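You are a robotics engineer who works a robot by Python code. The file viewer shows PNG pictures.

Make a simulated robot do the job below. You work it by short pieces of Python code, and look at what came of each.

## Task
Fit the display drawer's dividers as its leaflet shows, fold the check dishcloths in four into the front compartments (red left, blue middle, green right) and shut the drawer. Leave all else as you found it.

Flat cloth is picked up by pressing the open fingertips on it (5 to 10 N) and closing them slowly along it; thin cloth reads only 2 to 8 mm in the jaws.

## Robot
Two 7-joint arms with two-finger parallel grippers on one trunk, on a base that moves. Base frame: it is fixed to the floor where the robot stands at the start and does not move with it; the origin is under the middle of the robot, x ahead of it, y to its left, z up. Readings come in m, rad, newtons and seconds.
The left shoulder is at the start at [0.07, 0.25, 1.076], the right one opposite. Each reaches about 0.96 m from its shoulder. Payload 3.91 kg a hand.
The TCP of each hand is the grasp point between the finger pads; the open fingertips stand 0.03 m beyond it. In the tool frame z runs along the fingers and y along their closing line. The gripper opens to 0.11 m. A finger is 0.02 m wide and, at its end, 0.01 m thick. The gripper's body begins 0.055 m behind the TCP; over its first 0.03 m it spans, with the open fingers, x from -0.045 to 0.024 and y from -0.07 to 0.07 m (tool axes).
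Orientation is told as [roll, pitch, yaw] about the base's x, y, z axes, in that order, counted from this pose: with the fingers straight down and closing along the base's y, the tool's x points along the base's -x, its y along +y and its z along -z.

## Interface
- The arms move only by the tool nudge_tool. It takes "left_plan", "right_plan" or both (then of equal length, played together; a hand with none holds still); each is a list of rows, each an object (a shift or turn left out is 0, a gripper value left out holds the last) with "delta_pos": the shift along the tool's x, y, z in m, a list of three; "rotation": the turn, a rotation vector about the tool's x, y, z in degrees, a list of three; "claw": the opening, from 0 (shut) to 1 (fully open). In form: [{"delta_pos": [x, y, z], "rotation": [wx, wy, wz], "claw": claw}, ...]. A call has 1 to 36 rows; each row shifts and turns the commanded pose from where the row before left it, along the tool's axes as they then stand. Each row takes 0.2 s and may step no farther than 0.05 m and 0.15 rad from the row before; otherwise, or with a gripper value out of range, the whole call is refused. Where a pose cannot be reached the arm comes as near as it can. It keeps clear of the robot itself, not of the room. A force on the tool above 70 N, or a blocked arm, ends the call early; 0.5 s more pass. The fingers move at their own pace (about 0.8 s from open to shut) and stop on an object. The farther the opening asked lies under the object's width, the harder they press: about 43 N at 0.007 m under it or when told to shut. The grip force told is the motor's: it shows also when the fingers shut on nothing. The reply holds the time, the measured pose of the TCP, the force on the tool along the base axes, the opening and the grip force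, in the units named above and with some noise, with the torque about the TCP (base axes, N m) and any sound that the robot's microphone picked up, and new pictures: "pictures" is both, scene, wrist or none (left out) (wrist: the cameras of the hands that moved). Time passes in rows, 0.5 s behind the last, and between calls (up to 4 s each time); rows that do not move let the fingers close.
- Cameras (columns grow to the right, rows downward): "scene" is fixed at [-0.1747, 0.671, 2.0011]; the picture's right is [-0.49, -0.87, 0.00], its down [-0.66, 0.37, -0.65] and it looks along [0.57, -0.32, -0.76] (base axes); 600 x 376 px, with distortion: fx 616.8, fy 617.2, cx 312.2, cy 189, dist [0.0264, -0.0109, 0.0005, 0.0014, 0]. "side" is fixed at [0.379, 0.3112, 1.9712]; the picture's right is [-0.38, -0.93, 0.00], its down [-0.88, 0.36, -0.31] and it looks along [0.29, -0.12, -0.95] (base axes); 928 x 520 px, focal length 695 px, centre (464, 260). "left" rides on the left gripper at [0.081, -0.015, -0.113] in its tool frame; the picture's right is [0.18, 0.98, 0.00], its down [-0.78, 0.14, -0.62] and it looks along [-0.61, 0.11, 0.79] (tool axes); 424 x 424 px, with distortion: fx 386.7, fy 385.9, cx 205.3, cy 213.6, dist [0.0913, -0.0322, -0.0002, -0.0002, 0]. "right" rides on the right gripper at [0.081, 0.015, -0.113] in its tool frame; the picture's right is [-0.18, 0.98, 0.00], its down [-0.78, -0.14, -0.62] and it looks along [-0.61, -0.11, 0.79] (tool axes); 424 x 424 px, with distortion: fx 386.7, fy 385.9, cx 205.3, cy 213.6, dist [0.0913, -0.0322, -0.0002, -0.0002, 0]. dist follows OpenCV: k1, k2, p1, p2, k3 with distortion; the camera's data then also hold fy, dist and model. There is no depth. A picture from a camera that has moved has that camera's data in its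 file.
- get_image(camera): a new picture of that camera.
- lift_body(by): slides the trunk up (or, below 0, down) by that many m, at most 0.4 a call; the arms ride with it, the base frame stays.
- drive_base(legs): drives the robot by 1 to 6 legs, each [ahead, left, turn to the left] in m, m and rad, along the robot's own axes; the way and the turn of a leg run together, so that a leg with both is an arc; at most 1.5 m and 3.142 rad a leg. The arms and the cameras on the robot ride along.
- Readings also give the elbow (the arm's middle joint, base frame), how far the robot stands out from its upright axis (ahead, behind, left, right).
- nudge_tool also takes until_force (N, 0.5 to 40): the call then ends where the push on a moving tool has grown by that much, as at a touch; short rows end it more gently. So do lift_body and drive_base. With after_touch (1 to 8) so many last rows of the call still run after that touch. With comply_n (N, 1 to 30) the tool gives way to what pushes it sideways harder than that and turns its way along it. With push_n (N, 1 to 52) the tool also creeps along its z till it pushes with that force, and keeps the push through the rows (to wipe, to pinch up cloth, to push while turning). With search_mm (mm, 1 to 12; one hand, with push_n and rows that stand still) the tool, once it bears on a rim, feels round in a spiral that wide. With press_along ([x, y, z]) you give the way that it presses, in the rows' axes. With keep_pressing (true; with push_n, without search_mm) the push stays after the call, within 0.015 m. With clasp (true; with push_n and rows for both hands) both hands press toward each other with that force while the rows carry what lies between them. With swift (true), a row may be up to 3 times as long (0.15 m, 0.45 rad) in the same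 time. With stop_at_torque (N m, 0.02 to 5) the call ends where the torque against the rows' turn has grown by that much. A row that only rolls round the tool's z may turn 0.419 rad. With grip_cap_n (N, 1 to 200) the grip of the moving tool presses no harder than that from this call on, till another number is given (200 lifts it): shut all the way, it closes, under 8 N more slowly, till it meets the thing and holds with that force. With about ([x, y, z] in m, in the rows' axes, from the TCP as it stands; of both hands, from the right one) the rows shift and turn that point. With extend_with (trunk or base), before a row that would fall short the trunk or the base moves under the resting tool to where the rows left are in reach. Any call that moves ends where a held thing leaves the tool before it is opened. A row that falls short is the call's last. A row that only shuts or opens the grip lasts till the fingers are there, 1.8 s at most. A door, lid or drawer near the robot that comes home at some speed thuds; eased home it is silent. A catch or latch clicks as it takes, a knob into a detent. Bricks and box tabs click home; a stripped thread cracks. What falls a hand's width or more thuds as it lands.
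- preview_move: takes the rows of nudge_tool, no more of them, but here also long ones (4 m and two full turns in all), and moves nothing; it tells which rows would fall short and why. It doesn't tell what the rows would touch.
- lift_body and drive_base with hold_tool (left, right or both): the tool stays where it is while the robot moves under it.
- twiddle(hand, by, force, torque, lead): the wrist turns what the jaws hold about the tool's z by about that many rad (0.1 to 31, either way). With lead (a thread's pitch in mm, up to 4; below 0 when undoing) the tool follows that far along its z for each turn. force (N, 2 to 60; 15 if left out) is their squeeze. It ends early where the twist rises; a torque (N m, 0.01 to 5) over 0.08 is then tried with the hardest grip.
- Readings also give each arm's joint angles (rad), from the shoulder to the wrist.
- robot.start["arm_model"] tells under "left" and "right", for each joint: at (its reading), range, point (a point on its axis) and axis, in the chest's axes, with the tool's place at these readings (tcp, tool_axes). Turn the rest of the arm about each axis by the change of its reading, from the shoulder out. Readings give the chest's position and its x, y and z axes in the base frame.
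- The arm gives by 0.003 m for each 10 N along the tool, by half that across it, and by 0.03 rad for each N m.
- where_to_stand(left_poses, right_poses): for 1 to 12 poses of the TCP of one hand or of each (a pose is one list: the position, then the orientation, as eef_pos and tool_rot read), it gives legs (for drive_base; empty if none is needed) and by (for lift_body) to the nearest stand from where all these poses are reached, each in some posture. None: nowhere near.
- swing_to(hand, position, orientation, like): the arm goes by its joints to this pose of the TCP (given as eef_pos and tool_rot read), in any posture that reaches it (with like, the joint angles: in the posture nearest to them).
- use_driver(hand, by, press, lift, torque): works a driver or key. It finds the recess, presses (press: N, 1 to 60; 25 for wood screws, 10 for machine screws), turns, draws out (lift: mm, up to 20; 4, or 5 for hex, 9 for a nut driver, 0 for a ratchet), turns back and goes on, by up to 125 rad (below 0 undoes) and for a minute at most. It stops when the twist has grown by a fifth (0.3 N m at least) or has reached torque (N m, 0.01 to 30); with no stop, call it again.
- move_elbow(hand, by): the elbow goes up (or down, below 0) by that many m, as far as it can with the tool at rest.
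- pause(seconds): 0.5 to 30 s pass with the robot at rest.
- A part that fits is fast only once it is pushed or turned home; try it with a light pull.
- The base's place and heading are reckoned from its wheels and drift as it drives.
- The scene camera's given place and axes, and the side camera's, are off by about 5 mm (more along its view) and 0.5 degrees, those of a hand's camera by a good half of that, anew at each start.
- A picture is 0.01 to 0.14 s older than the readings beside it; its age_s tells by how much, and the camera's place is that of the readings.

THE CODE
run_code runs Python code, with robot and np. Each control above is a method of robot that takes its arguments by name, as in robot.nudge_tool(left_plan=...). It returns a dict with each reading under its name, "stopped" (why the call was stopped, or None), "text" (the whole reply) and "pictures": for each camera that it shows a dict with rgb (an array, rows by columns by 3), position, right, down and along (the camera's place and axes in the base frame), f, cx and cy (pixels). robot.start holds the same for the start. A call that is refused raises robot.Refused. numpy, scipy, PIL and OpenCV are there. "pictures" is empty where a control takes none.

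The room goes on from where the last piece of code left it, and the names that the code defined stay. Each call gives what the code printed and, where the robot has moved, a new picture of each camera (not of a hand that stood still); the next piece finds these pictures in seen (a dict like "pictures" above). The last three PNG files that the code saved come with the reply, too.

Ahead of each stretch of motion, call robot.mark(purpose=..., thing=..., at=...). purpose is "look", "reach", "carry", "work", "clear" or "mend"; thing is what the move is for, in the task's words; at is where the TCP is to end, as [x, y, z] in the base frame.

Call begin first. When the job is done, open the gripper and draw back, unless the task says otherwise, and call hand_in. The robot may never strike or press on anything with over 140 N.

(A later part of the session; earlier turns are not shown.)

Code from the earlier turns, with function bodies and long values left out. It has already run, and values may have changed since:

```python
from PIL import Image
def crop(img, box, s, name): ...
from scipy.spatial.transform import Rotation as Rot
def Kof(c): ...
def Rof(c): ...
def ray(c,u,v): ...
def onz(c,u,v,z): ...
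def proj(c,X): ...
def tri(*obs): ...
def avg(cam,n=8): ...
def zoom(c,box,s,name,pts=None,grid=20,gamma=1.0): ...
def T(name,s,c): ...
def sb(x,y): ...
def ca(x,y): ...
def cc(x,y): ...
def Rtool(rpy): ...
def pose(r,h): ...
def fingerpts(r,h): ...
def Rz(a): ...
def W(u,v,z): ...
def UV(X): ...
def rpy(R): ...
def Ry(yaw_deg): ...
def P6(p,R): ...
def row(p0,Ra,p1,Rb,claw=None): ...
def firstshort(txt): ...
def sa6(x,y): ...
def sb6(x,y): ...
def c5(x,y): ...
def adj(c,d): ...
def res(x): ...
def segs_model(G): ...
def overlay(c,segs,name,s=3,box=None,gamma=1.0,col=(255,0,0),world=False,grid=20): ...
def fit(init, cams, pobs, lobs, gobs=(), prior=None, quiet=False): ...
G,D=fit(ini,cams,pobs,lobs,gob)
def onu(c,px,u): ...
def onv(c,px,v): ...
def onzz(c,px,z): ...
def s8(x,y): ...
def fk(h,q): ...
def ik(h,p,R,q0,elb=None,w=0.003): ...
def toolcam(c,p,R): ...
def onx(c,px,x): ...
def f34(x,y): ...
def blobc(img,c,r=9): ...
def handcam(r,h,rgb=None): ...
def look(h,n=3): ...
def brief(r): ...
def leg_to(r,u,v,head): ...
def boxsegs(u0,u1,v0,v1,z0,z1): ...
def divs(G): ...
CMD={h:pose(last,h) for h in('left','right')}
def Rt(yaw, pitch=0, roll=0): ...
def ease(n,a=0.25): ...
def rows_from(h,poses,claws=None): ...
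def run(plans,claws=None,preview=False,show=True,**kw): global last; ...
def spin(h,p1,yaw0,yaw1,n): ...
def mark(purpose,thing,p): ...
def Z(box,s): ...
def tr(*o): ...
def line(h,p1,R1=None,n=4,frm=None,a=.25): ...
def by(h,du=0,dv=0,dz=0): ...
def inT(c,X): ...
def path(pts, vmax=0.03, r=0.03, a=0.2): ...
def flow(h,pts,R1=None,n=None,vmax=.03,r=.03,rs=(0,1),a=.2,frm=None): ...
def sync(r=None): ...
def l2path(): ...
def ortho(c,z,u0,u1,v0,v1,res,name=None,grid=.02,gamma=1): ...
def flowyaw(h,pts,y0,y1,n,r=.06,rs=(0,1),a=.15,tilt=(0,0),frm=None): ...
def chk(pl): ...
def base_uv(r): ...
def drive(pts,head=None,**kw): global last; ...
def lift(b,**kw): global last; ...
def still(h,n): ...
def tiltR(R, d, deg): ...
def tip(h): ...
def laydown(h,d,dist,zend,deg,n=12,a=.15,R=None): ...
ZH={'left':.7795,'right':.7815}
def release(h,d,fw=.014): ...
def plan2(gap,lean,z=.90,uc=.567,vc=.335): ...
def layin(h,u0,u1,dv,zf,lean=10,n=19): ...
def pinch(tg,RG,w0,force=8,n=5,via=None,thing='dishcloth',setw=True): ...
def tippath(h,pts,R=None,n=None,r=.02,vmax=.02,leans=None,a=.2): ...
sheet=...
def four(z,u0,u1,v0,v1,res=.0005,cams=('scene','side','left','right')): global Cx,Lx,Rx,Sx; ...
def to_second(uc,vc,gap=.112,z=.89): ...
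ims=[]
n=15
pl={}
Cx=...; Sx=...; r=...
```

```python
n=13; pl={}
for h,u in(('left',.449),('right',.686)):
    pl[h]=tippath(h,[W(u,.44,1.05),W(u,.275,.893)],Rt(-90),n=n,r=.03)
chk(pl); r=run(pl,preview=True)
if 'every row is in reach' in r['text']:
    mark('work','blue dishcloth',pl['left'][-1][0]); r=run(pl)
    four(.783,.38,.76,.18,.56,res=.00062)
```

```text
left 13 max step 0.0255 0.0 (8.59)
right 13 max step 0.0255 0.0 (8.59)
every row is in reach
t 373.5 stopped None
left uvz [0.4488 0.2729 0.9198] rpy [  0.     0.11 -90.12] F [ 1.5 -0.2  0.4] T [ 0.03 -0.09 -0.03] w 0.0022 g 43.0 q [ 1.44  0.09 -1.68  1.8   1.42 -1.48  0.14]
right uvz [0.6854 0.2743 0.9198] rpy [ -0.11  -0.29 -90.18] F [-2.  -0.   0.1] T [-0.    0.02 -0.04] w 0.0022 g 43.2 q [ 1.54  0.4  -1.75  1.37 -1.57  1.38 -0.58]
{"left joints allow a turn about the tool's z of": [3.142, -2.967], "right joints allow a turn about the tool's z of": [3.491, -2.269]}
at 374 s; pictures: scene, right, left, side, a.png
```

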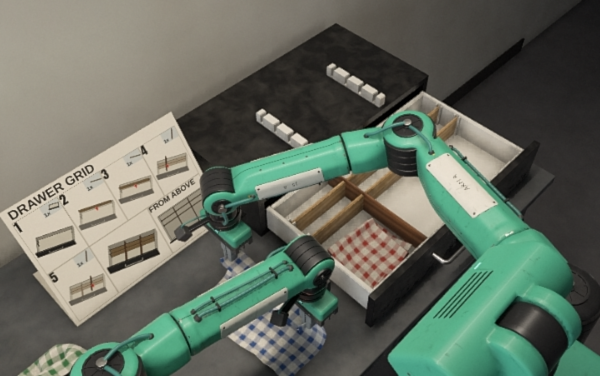

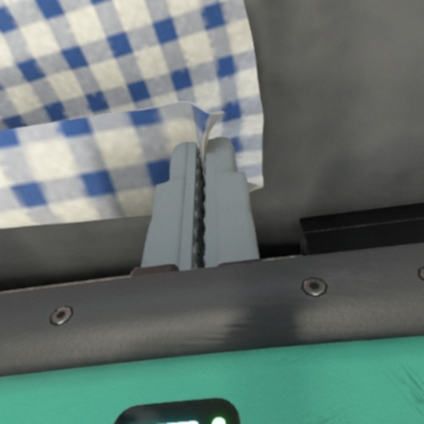

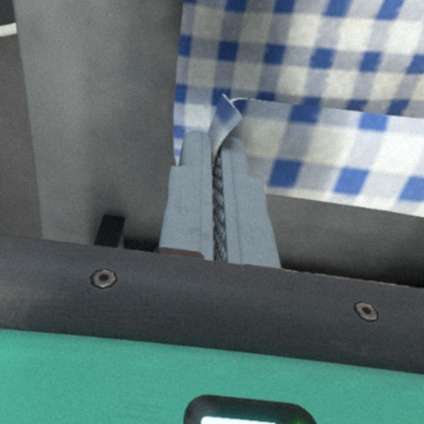

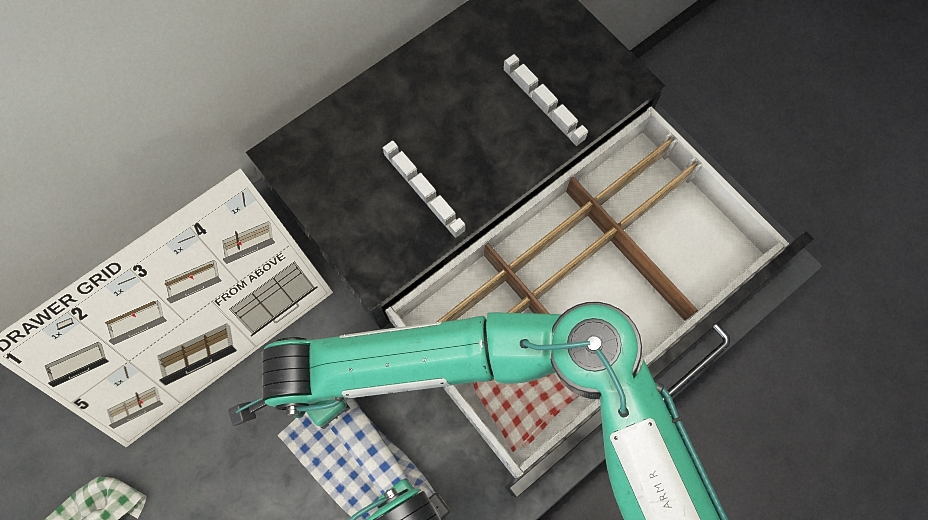

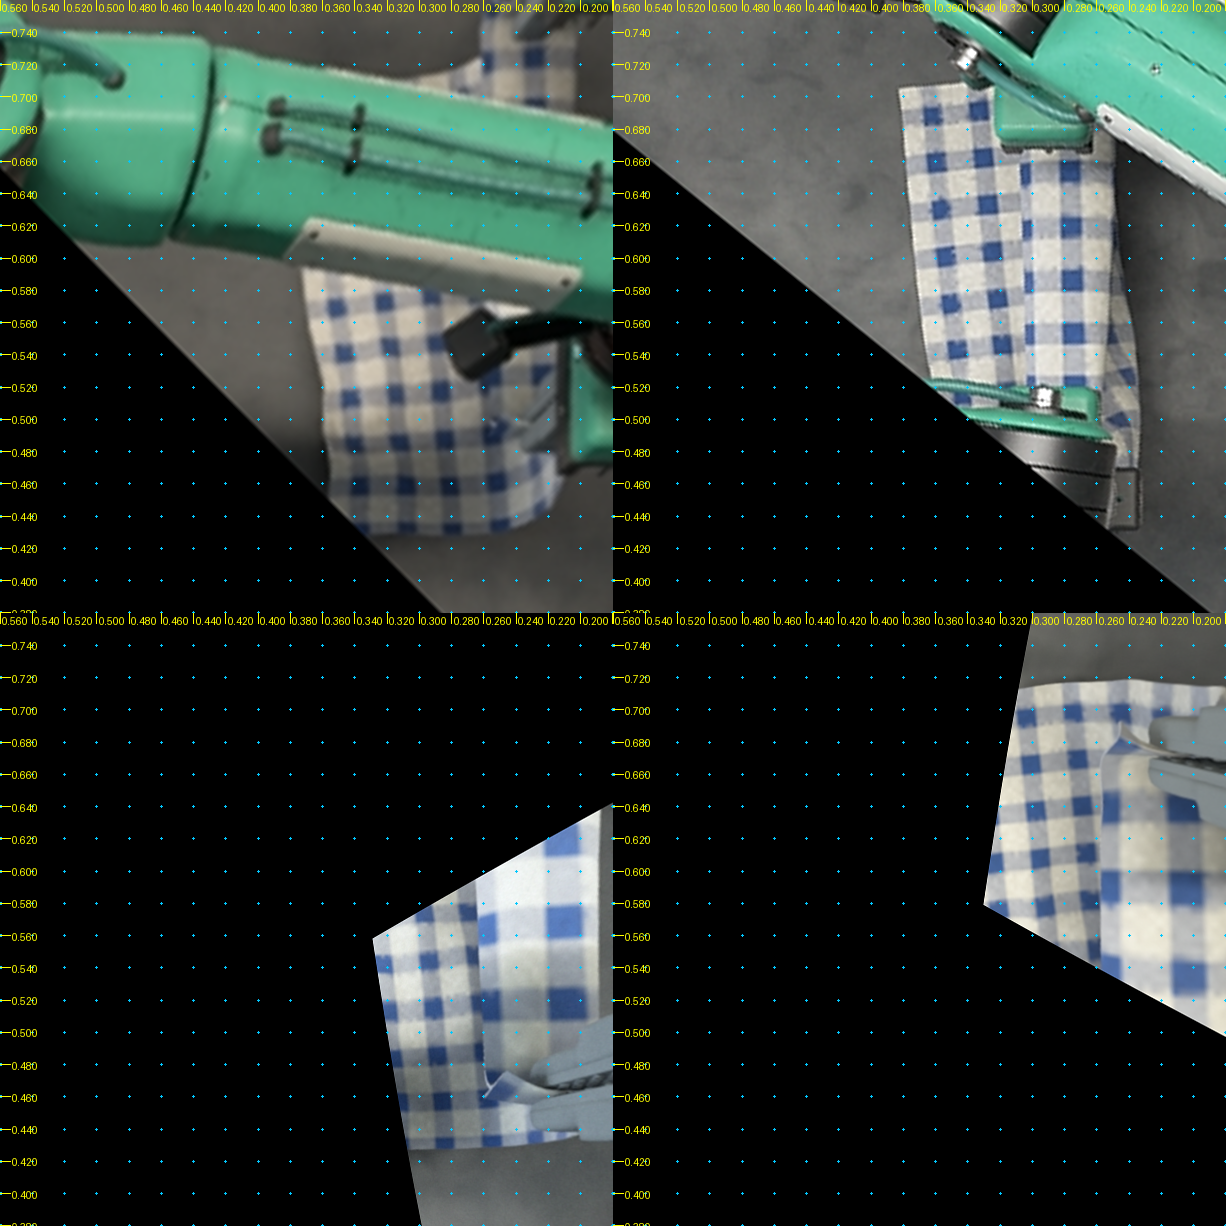

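```python
n=9; pl={}
for h,u,v in(('left',.445,.328),('right',.681,.350)):
    t0=UV(tip(h))
    pl[h]=tippath(h,[W((u+t0[0])/2,v-.025,.855),W(u,v,ZH[h]+.018)],Rt(-95.5),n=n,r=.03)
chk(pl); r=run(pl,preview=True)
if 'every row is in reach' in r['text']:
    mark('work','blue dishcloth',pl['left'][-1][0]); r=run(pl)
    four(.783,.38,.76,.14,.46,res=.00055)
```

```text
left 9 max step 0.0152 0.76 (8.59)
right 9 max step 0.017 0.76 (8.59)
every row is in reach
t 375.8 stopped None
left uvz [0.4448 0.3267 0.8241] rpy [  0.11   0.   -95.51] F [ 2.  -0.1  0.2] T [ 0.05 -0.09  0.  ] w 0.0022 g 43.0 q [ 1.33  0.21 -1.82  1.84  1.25 -1.35  0.02]
right uvz [0.681  0.349  0.8263] rpy [ -0.23  -0.63 -95.63] F [-2.3 -0.6  0. ] T [0.03 0.03 0.  ] w 0.0022 g 43.1 q [ 1.4   0.2  -1.79  1.18 -1.64  1.28 -0.45]
{"left joints allow a turn about the tool's z of": [2.967, -3.491], "right joints allow a turn about the tool's z of": [3.491, -2.443]}
at 376 s; pictures: scene, right, left, side, a.png
```

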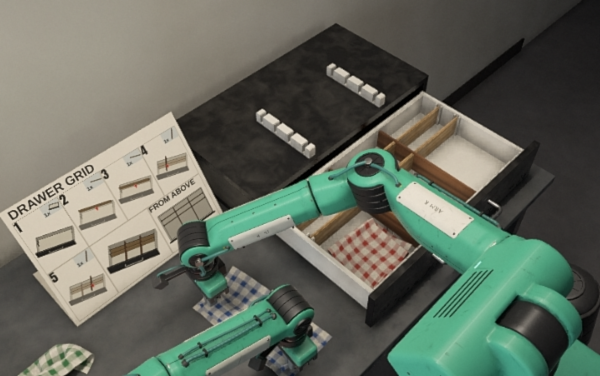

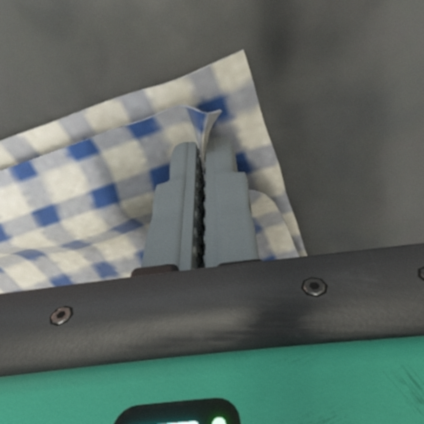

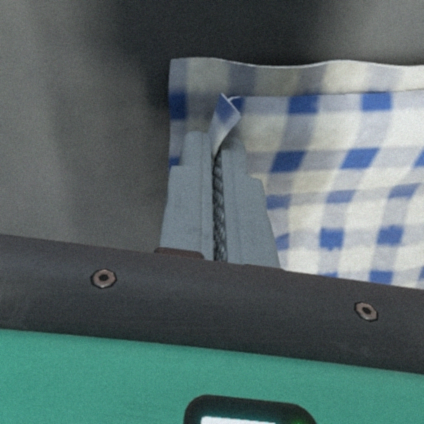

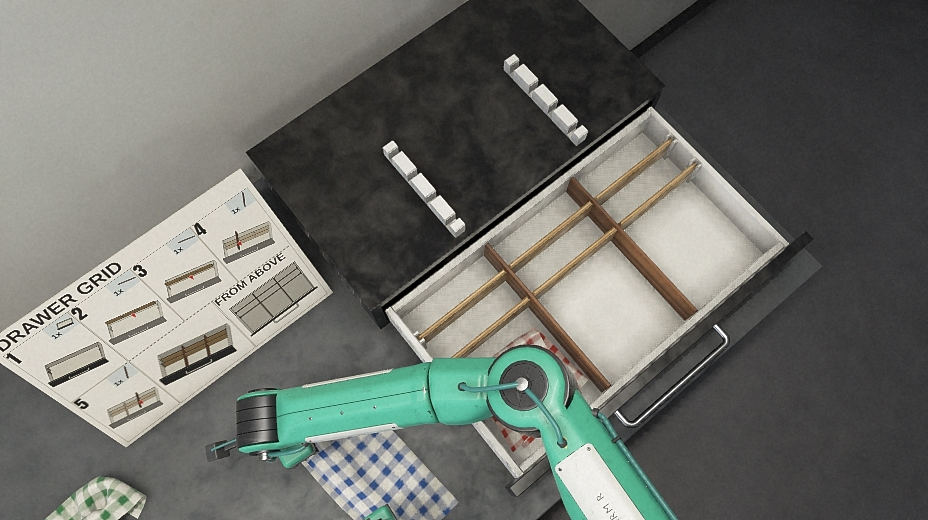

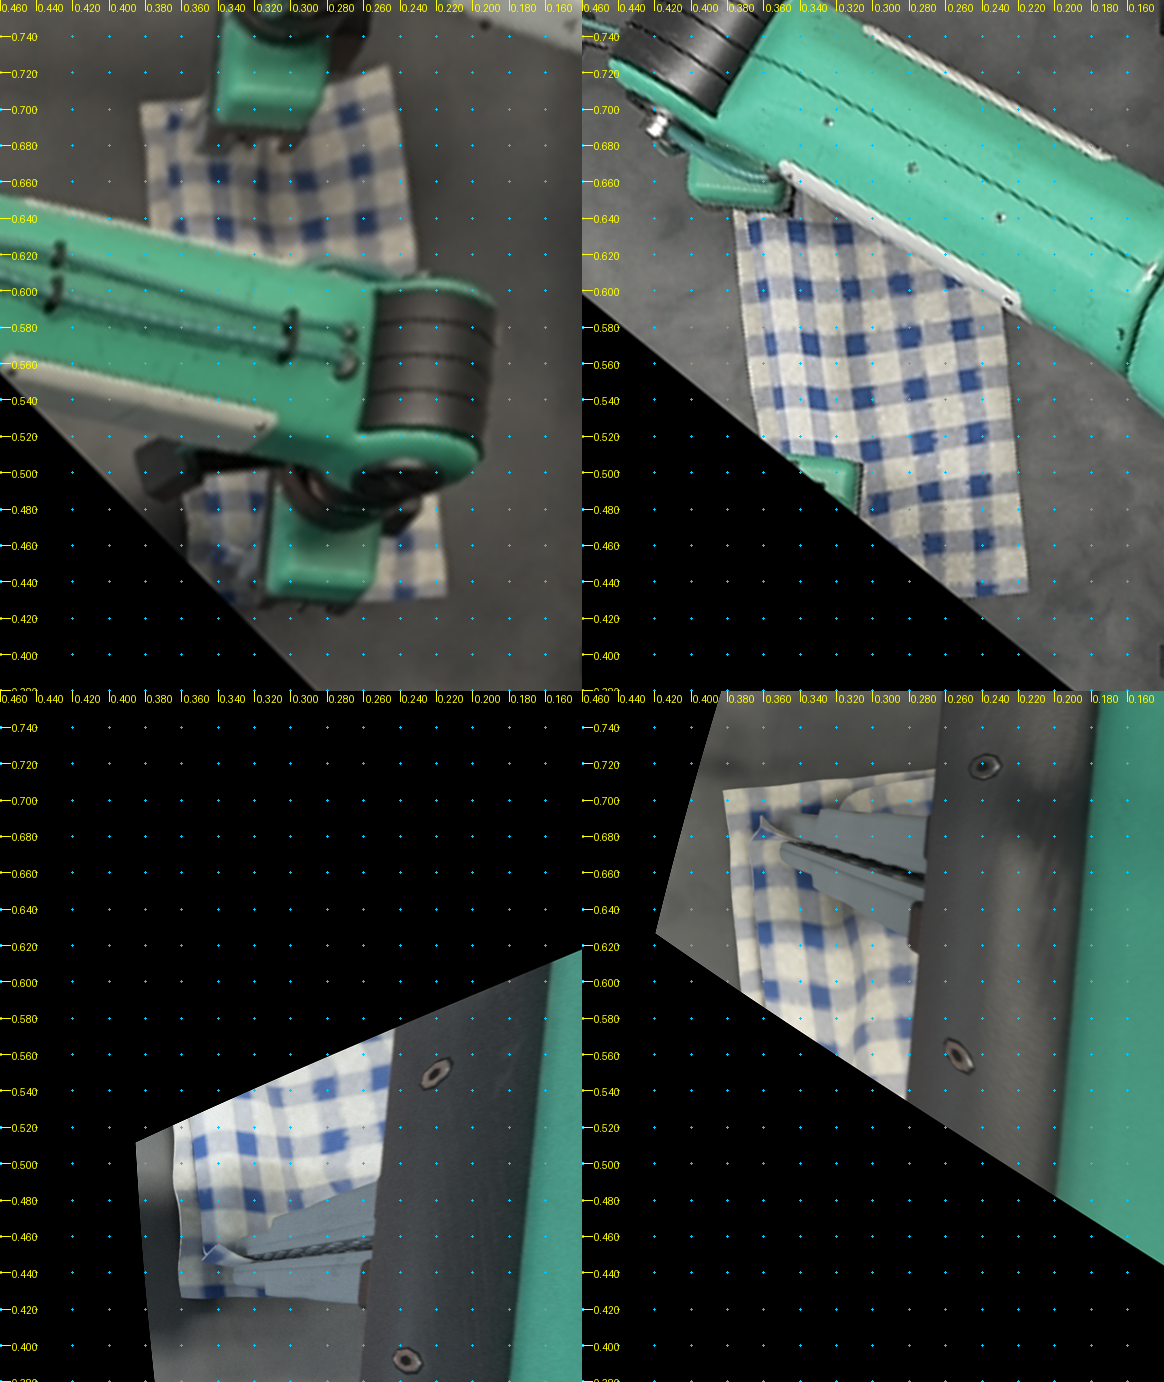

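```python
n=24; pl={}; cl={}
for h,y0,y1,mid,tg_ in(('left',-95.5,-84.5,W(.47,.37,.90),W(.5636,.362,.89)),('right',264.5,95.5,W(.68,.27,.92),W(.574,.24,.89))):
    p,R=CMD[h]; p1=p+W(0,.006,-.008); a=[(p+(p1-p)*.5,R),(p1,R),(p1,R),(p1,R)]
    pl[h]=a+flowyaw(h,[p1+[0,0,.05],mid,tg_],y0,y1,n,r=.04,rs=(.08,1),frm=a[-1],a=.1)
    cl[h]=[None,None,.018/.11,.032/.11]+[None]*8+[.055/.11]+[None]*(n-9)
chk(pl); r=run(pl,cl,preview=True)
```

```text
left 28 max step 0.0086 0.55 (8.59)
right 28 max step 0.0111 8.45 (8.59)
every row is in reach
at 376 s; pictures: scene, side
```

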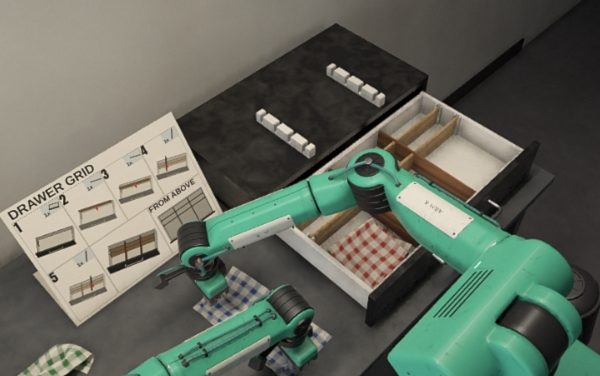

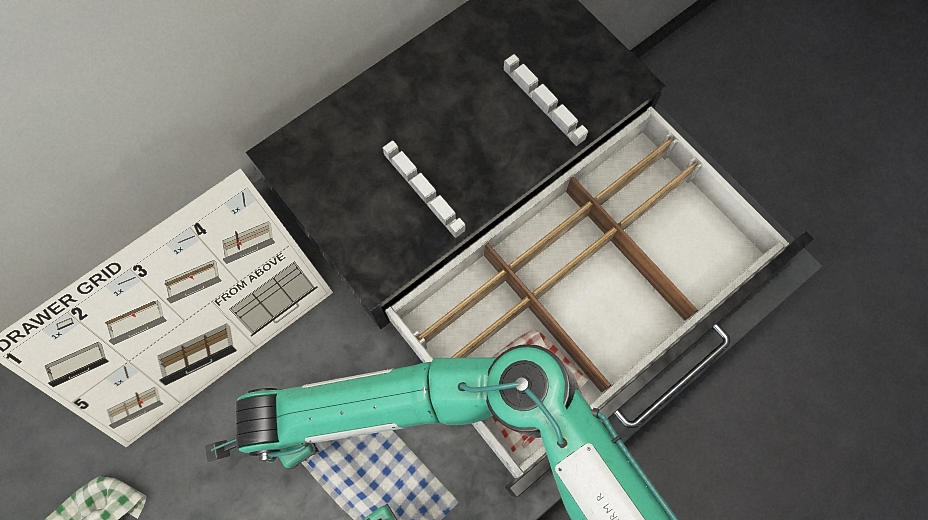

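```python
mark('work','blue dishcloth',pl['left'][3][0]); run({h:pl[h][:4] for h in pl},{h:cl[h][:4] for h in cl},show=False)
mark('reach','blue dishcloth',pl['left'][-1][0]); r=run({h:pl[h][4:] for h in pl},{h:cl[h][4:] for h in cl})
four(.784,.39,.75,.16,.44,res=.0005)
```

```text
t 383.0 stopped None
left uvz [0.5634 0.3606 0.8868] rpy [  0.     0.11 -84.4 ] F [-0.3 -0.3  0.6] T [ 0.02 -0.05 -0.01] w 0.0554 g 0.1 q [ 1.44  0.28 -1.72  1.63  1.42 -1.4  -0.11]
right uvz [0.574  0.2399 0.888 ] rpy [ 0.11  0.63 95.28] F [-0.1 -0.5 -0.1] T [ 0.05 -0.03  0.  ] w 0.0554 g 0.1 q [ 1.48  0.6  -1.76  1.79 -1.71  1.36  2.7 ]
{"left joints allow a turn about the tool's z of": [2.793, -2.443], "right joints allow a turn about the tool's z of": [0.349, -2.793]}
at 383 s; pictures: scene, right, left, side, a.png
```

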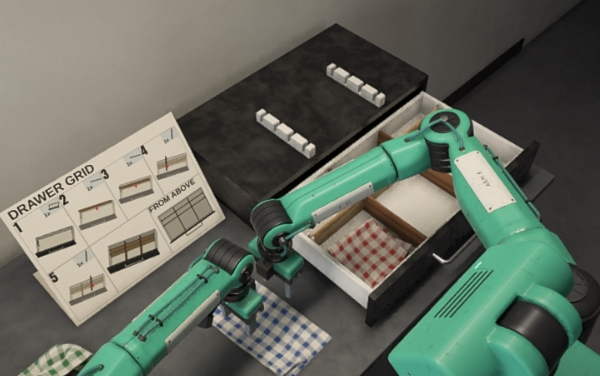

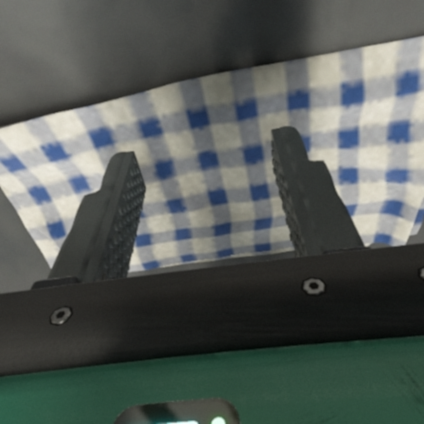

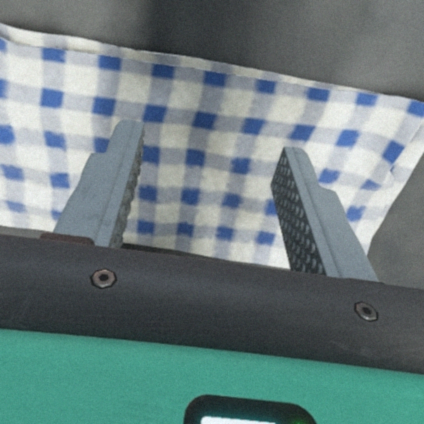

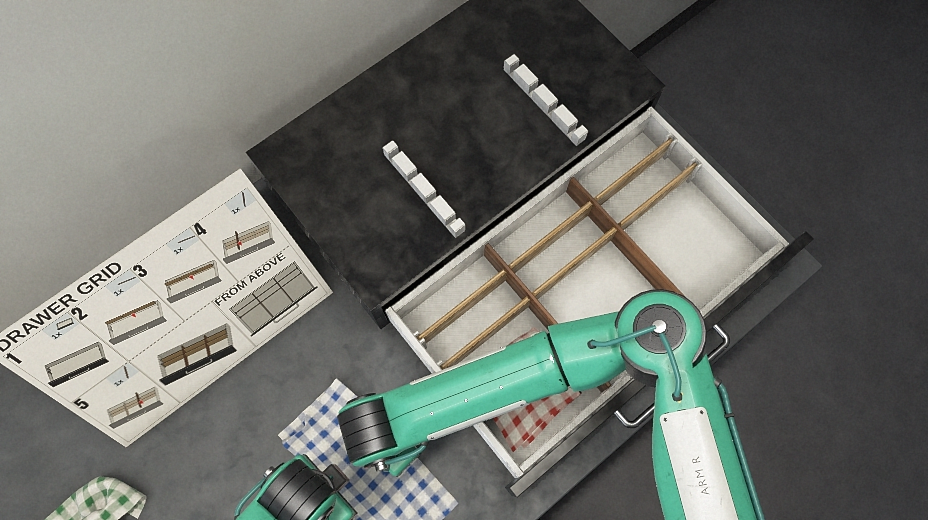

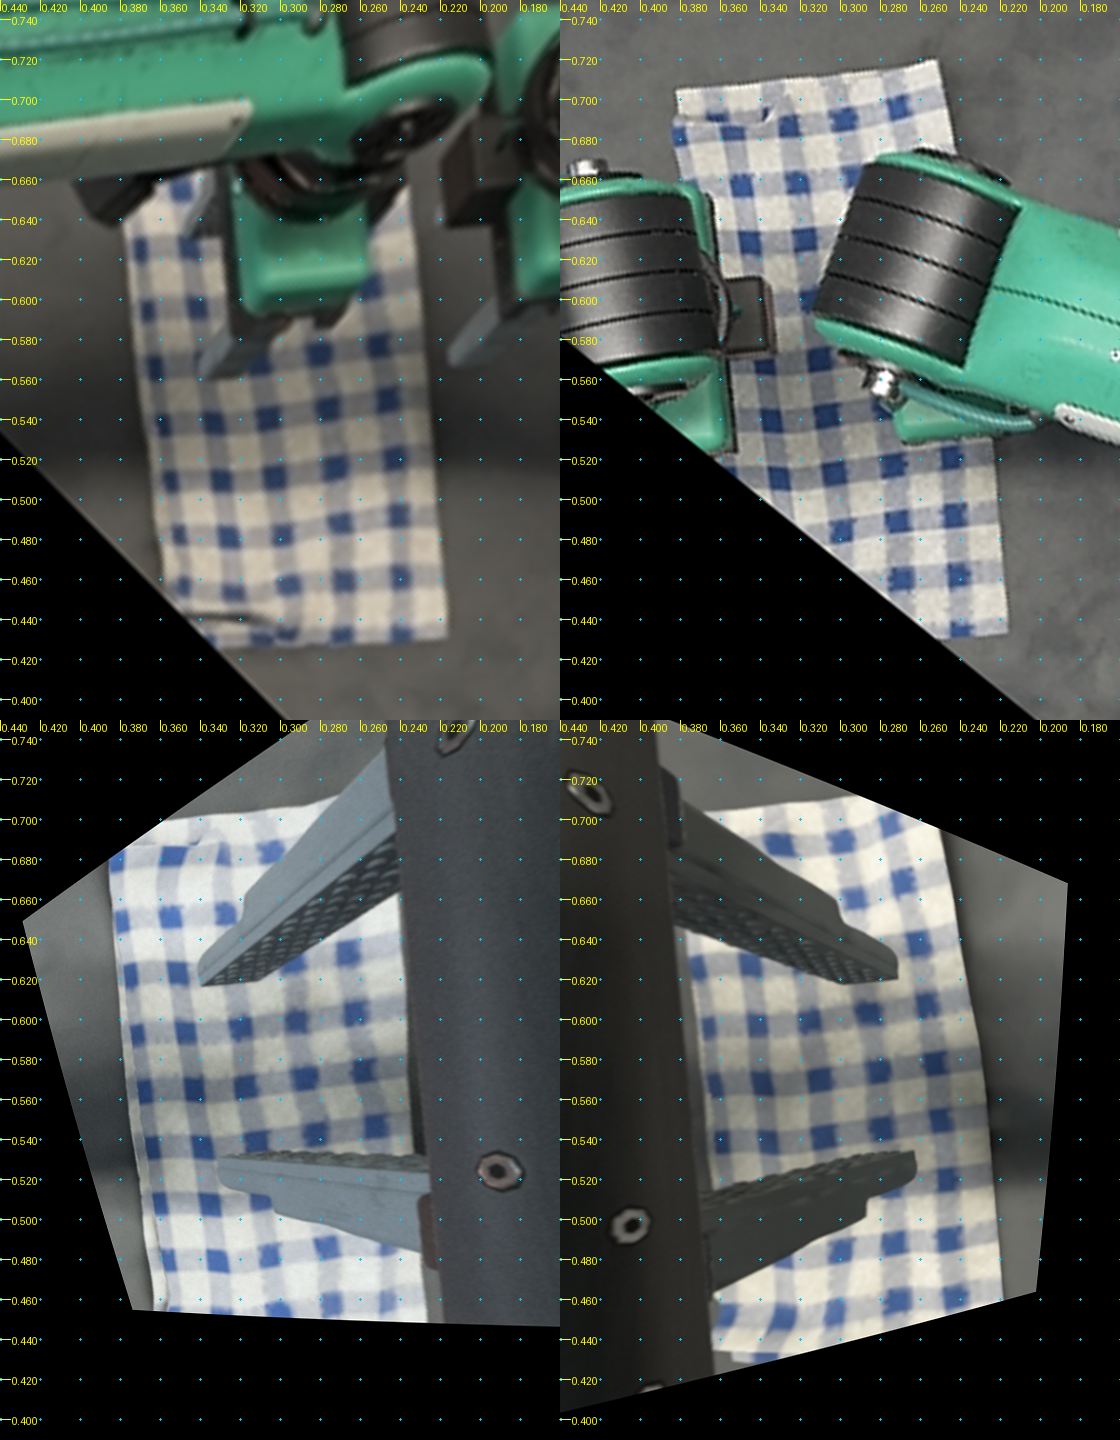

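```python
tg={'left':W(.5655,.358,.8185),'right':W(.576,.247,.8205)}
r=pinch(tg,{'left':Rt(-84.5),'right':Rt(95.5)},.055,force=8,n=5,thing='blue dishcloth')
```

```text
t 393.6 stopped None
left uvz [0.5651 0.3575 0.8101] rpy [  0.    -0.29 -84.8 ] F [-0.7 -2.8  7.6] T [-0.01  0.02  0.  ] w 0.0102 g 36.3 q [ 1.32  0.24 -1.77  1.53  1.33 -1.3  -0.15]
right uvz [0.5763 0.2486 0.8123] rpy [-0.4  -0.63 95.57] F [0.8 1.9 7.7] T [ 0.12 -0.05  0.  ] w 0.0067 g 8.0 q [ 1.37  0.56 -1.82  1.69 -1.8   1.23  2.68]
{"left joints allow a turn about the tool's z of": [2.793, -2.443], "right joints allow a turn about the tool's z of": [0.349, -2.793]}
at 394 s; pictures: scene, right, left, side
```

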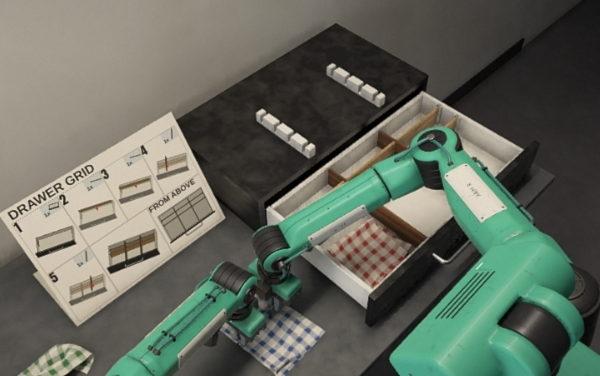

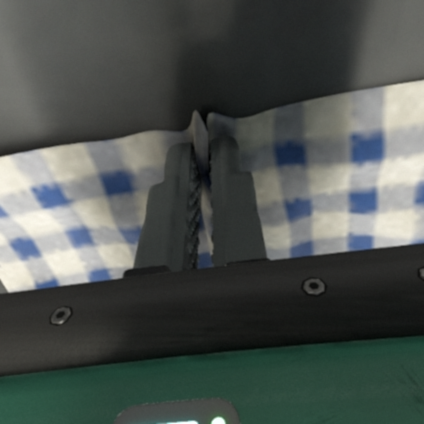

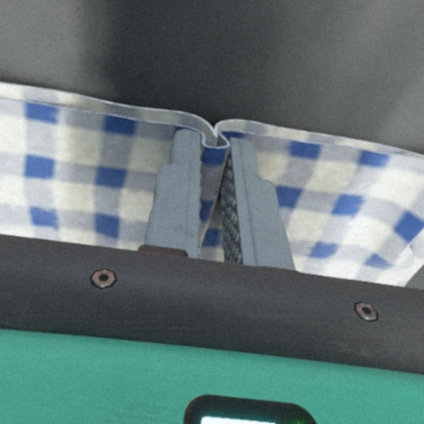

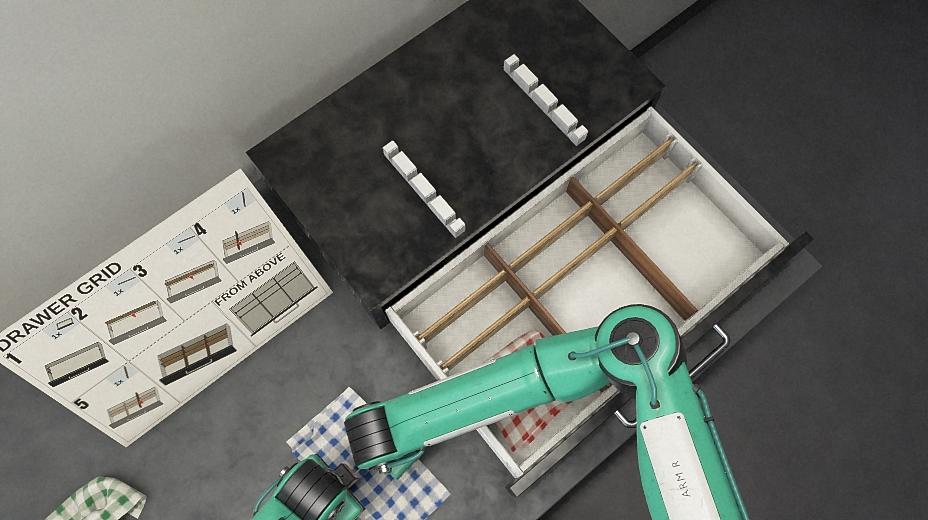

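```python
sync(); n=13
pl={'left':flow('left',[by('left',0,0,.10),W(.569,.358,1.055)],Rt(-90),n=n,r=.05,rs=(.4,1),a=.3),'right':flow('right',[by('right',0,0,.10),W(.573,.2485,1.057)],Rt(90),n=n,r=.05,rs=(.4,1),a=.3)}
chk(pl); mark('carry','blue dishcloth',pl['left'][-1][0]); r=run(pl,{h:[0]*n for h in pl})
Lx=look('left',3); Rx=look('right',3); Cx=adj(avg('scene',6),D['C'])
sheet([Image.fromarray(Lx['rgb']).resize((700,700),Image.BICUBIC),Image.fromarray(Rx['rgb']).resize((700,700),Image.BICUBIC)],'c.png')
zoom(Cx,(200,200,340,340),6,'a.png',grid=20,gamma=.7)
```

```text
left 13 max step 0.0262 0.93 (8.59)
right 13 max step 0.0262 1.0 (8.59)
t 397.3 stopped None
left uvz [0.5699 0.3584 1.0506] rpy [ -0.11   0.11 -89.61] F [-0.3 -1.7  0.2] T [-0.   -0.04  0.  ] w 0.0101 g 36.1 q [ 1.64  0.29 -1.55  1.65  1.64 -1.61 -0.2 ]
right uvz [0.5733 0.2492 1.0533] rpy [ 0.29  0.29 89.9 ] F [-0.2  0.8 -0.2] T [ 0.12 -0.05  0.02] w 0.0034 g 42.7 q [ 1.7   0.61 -1.62  1.82 -1.46  1.58  2.8 ]
{"left joints allow a turn about the tool's z of": [2.618, -2.443], "right joints allow a turn about the tool's z of": [0.175, -2.793]}
at 398 s; pictures: scene, right, left, side, c.png, a.png
```

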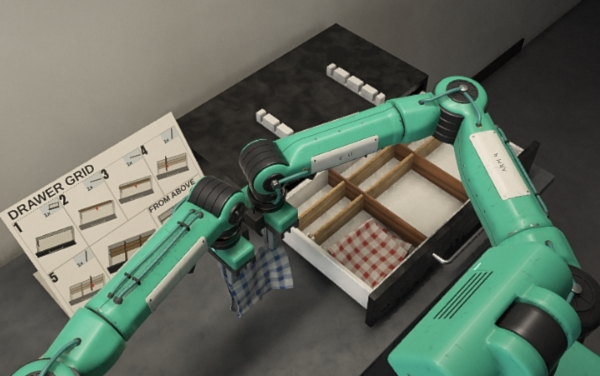

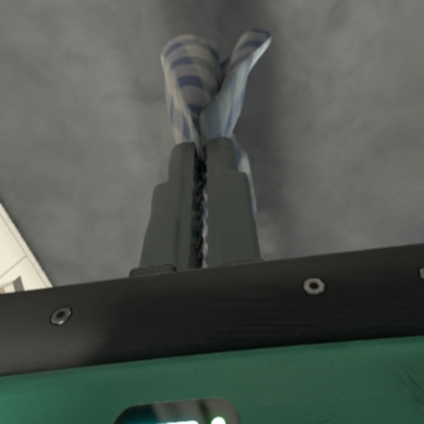

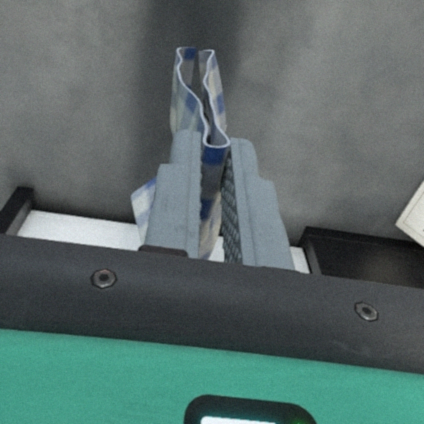

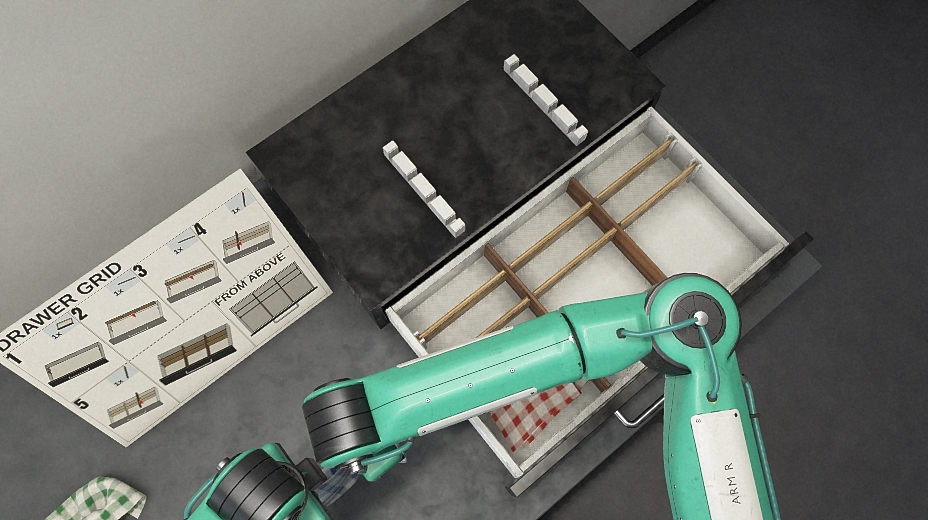

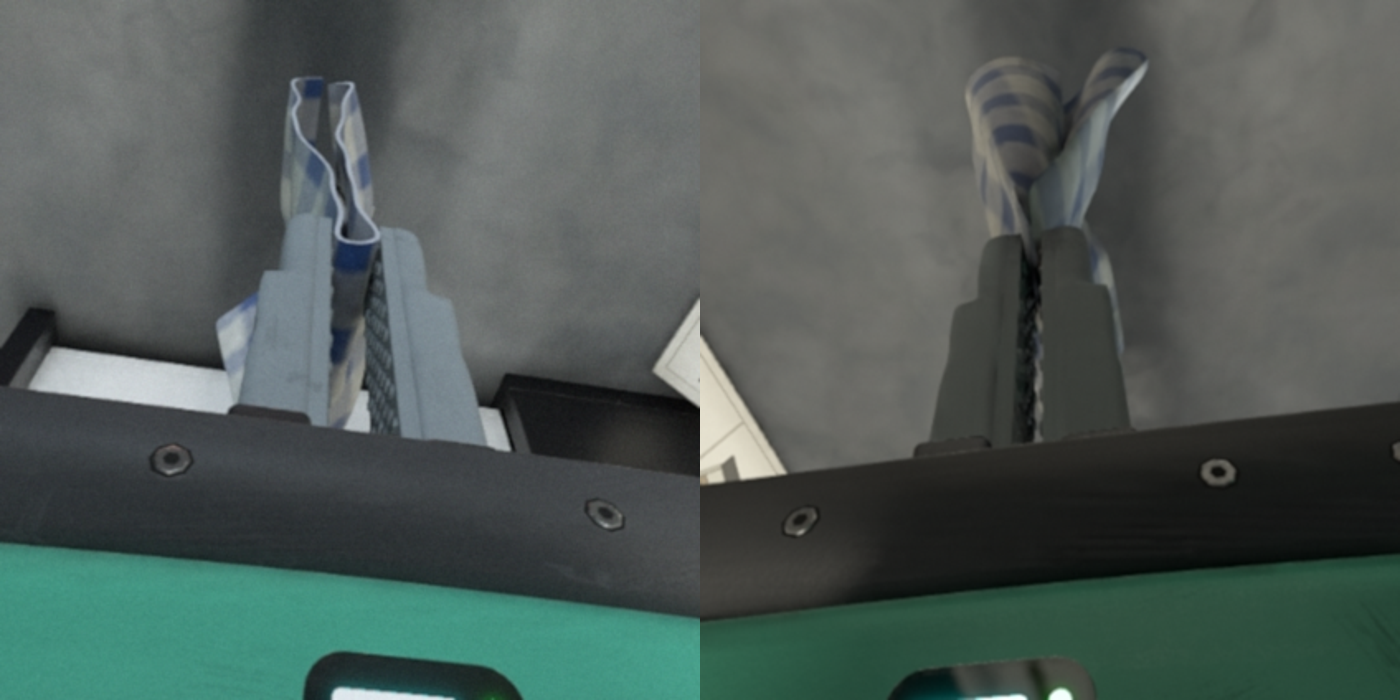

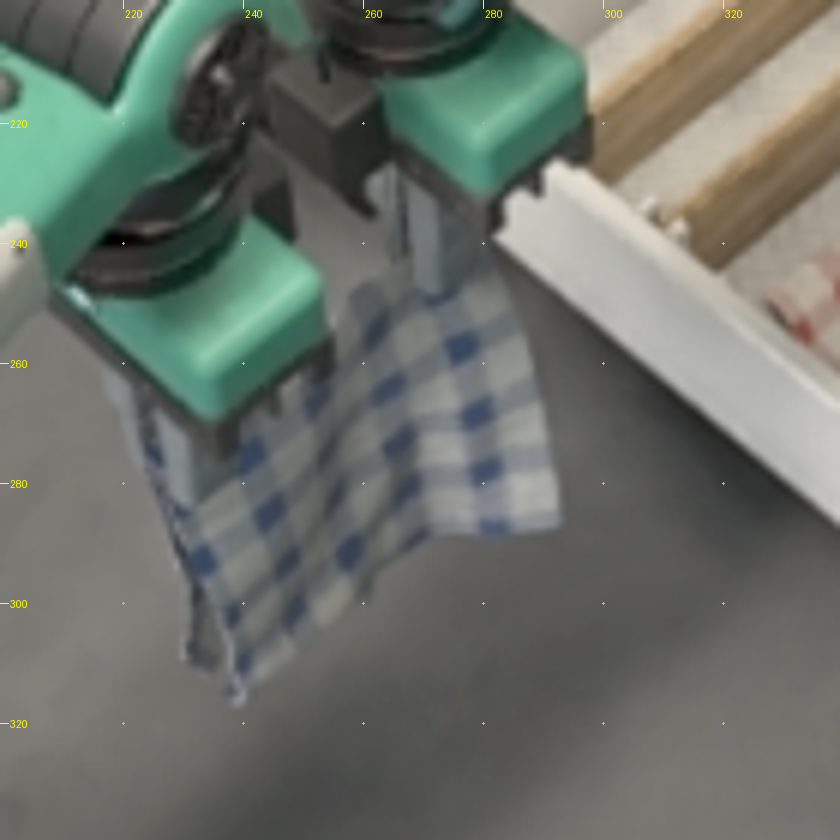

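```python
Lx=look('left',12); Rx=look('right',12); Cx=adj(avg('scene',14),D['C']); Sx=adj(avg('side',8),D['S'])
zoom(Lx,(120,30,280,270),5,'a.png',grid=10,gamma=.9)
zoom(Rx,(140,15,290,170),7,'b.png',grid=10,gamma=.7)
zoom(Cx,(215,235,305,325),11,'c.png',grid=10,gamma=.6)
```

```text
at 398 s; pictures: a.png, b.png, c.png
```

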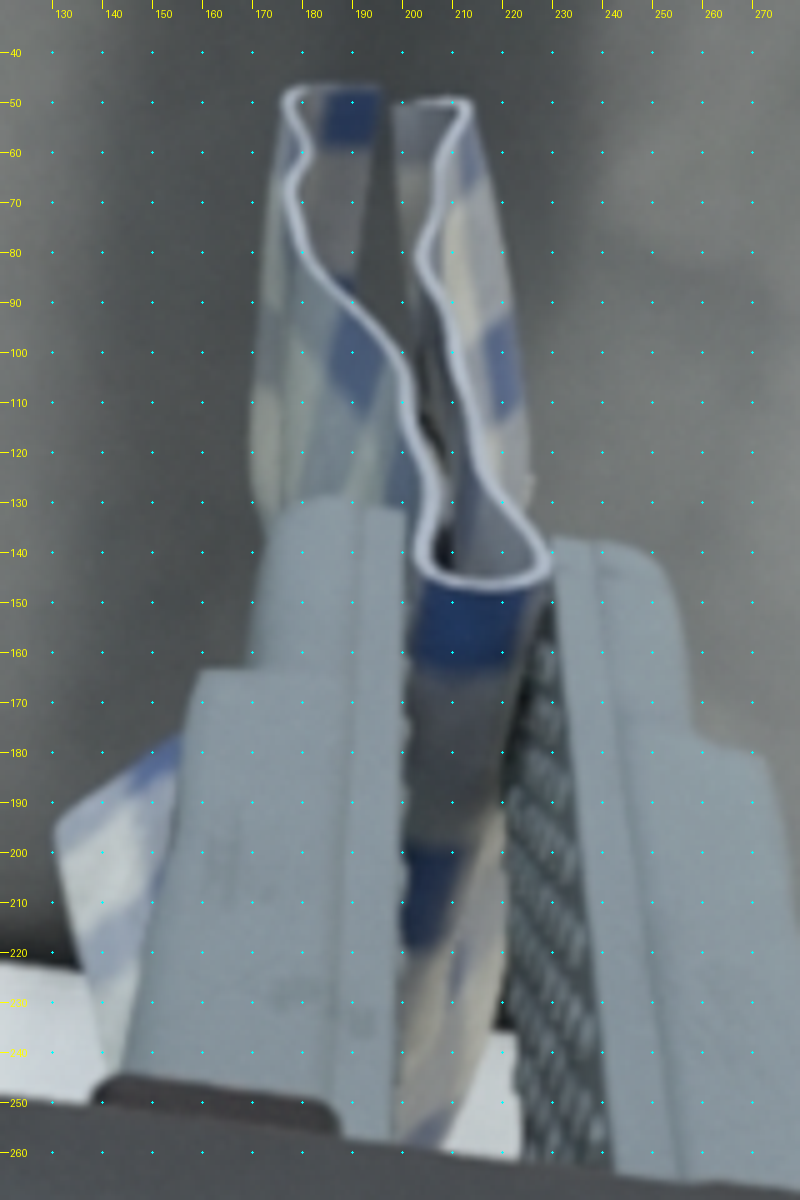

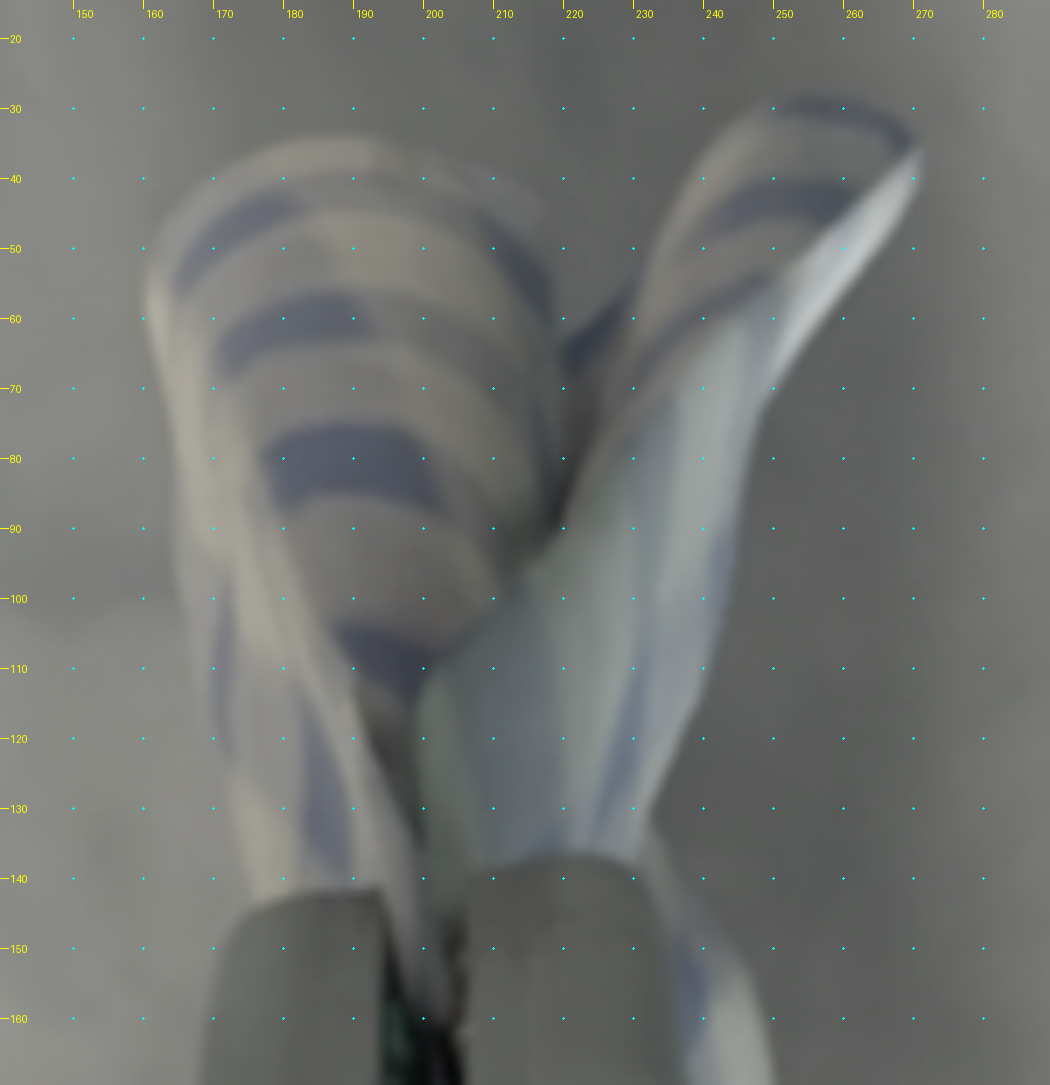

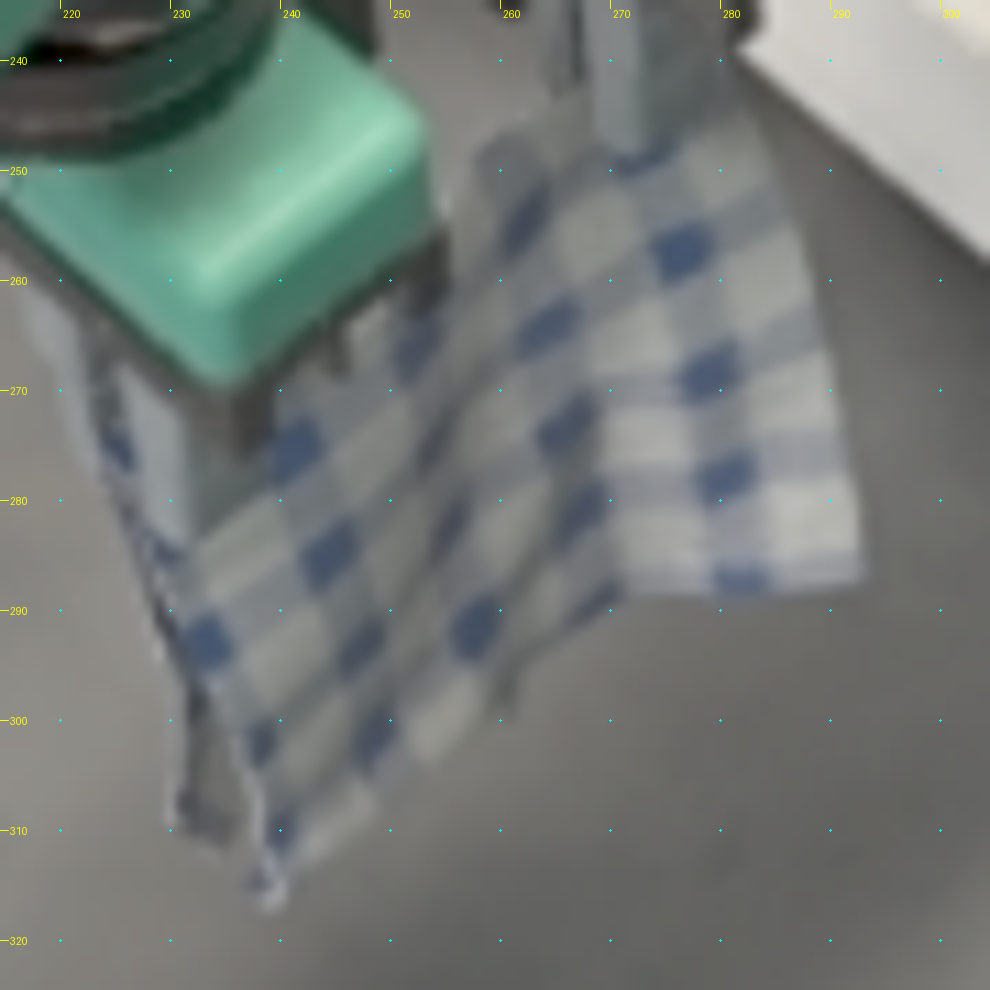

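```python
print('inner corner',onu(Cx,(260.5,300),.565),onu(Cx,(260.5,300),.58))
sync(); P0={h:CMD[h] for h in CMD}; piv=tip('right')+np.array([0,0,.008]); ax=W(1,0,0)
def tipped(a,base=P0,piv=piv):
    Q=Rot.from_rotvec(-ax*np.radians(a)).as_matrix(); return {h:(piv+Q@(base[h][0]-piv),Q@base[h][1]) for h in base}
n=10; seq=[tipped(48*e) for e in ease(n,.25)]
pl={h:[s[h] for s in seq] for h in P0}; chk(pl); print(UV(pl['left'][-1][0]),UV(pl['left'][-1][1][:,2]))
r=run(pl,preview=True)
```

```text
inner corner [0.565  0.2948 0.8725] [0.58   0.2837 0.8414]
left 10 max step 0.0121 6.23 (8.59)
right 10 max step 0.0024 6.23 (8.59)
[0.5699 0.3366 0.9629] [-0.002  -0.7418 -0.6706]
every row is in reach
at 398 s; pictures: scene, side
```

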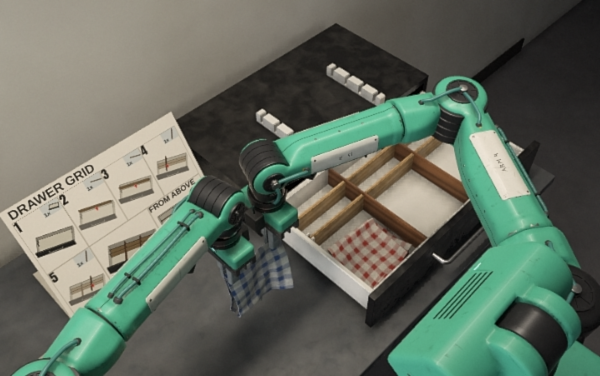

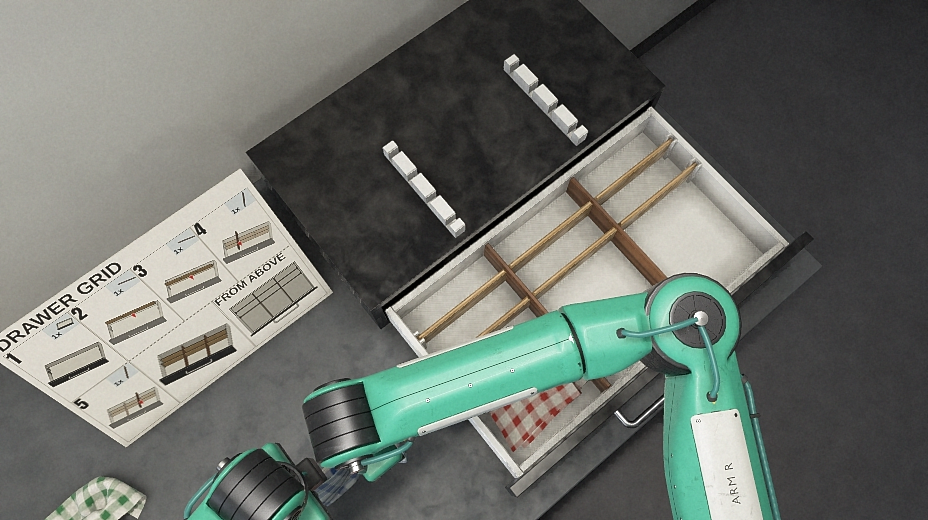

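```python
mark('mend','blue dishcloth',pl['left'][-1][0]); r=run(pl)
Lx=look('left',8); Rx=look('right',8); Cx=adj(avg('scene',8),D['C'])
zoom(Lx,(120,0,300,270),4,'a.png',grid=10,gamma=.8)
zoom(Rx,(120,0,300,200),5,'b.png',grid=10,gamma=.7)
zoom(Cx,(215,215,335,335),8,'c.png',grid=10,gamma=.6)
```

```text
t 401.4 stopped None
left uvz [0.5697 0.3366 0.9624] rpy [ -0.57 -47.5  -89.49] F [-0.2 -0.1  0.3] T [ 0.04 -0.02  0.03] w 0.0101 g 35.3 q [ 1.18  0.54 -1.35  1.77  1.62 -0.9  -0.52]
right uvz [0.5743 0.2655 1.0452] rpy [ 0.11 48.41 89.96] F [-0.4 -1.4 -1. ] T [ 0.05 -0.06  0.05] w 0.0034 g 42.6 q [ 2.    0.08 -2.2   1.61 -1.32  1.83  2.87]
{"left joints allow a turn about the tool's z of": [2.443, -2.443], "right joints allow a turn about the tool's z of": [0.175, -2.793]}
at 402 s; pictures: scene, right, left, side, a.png, b.png, c.png
```

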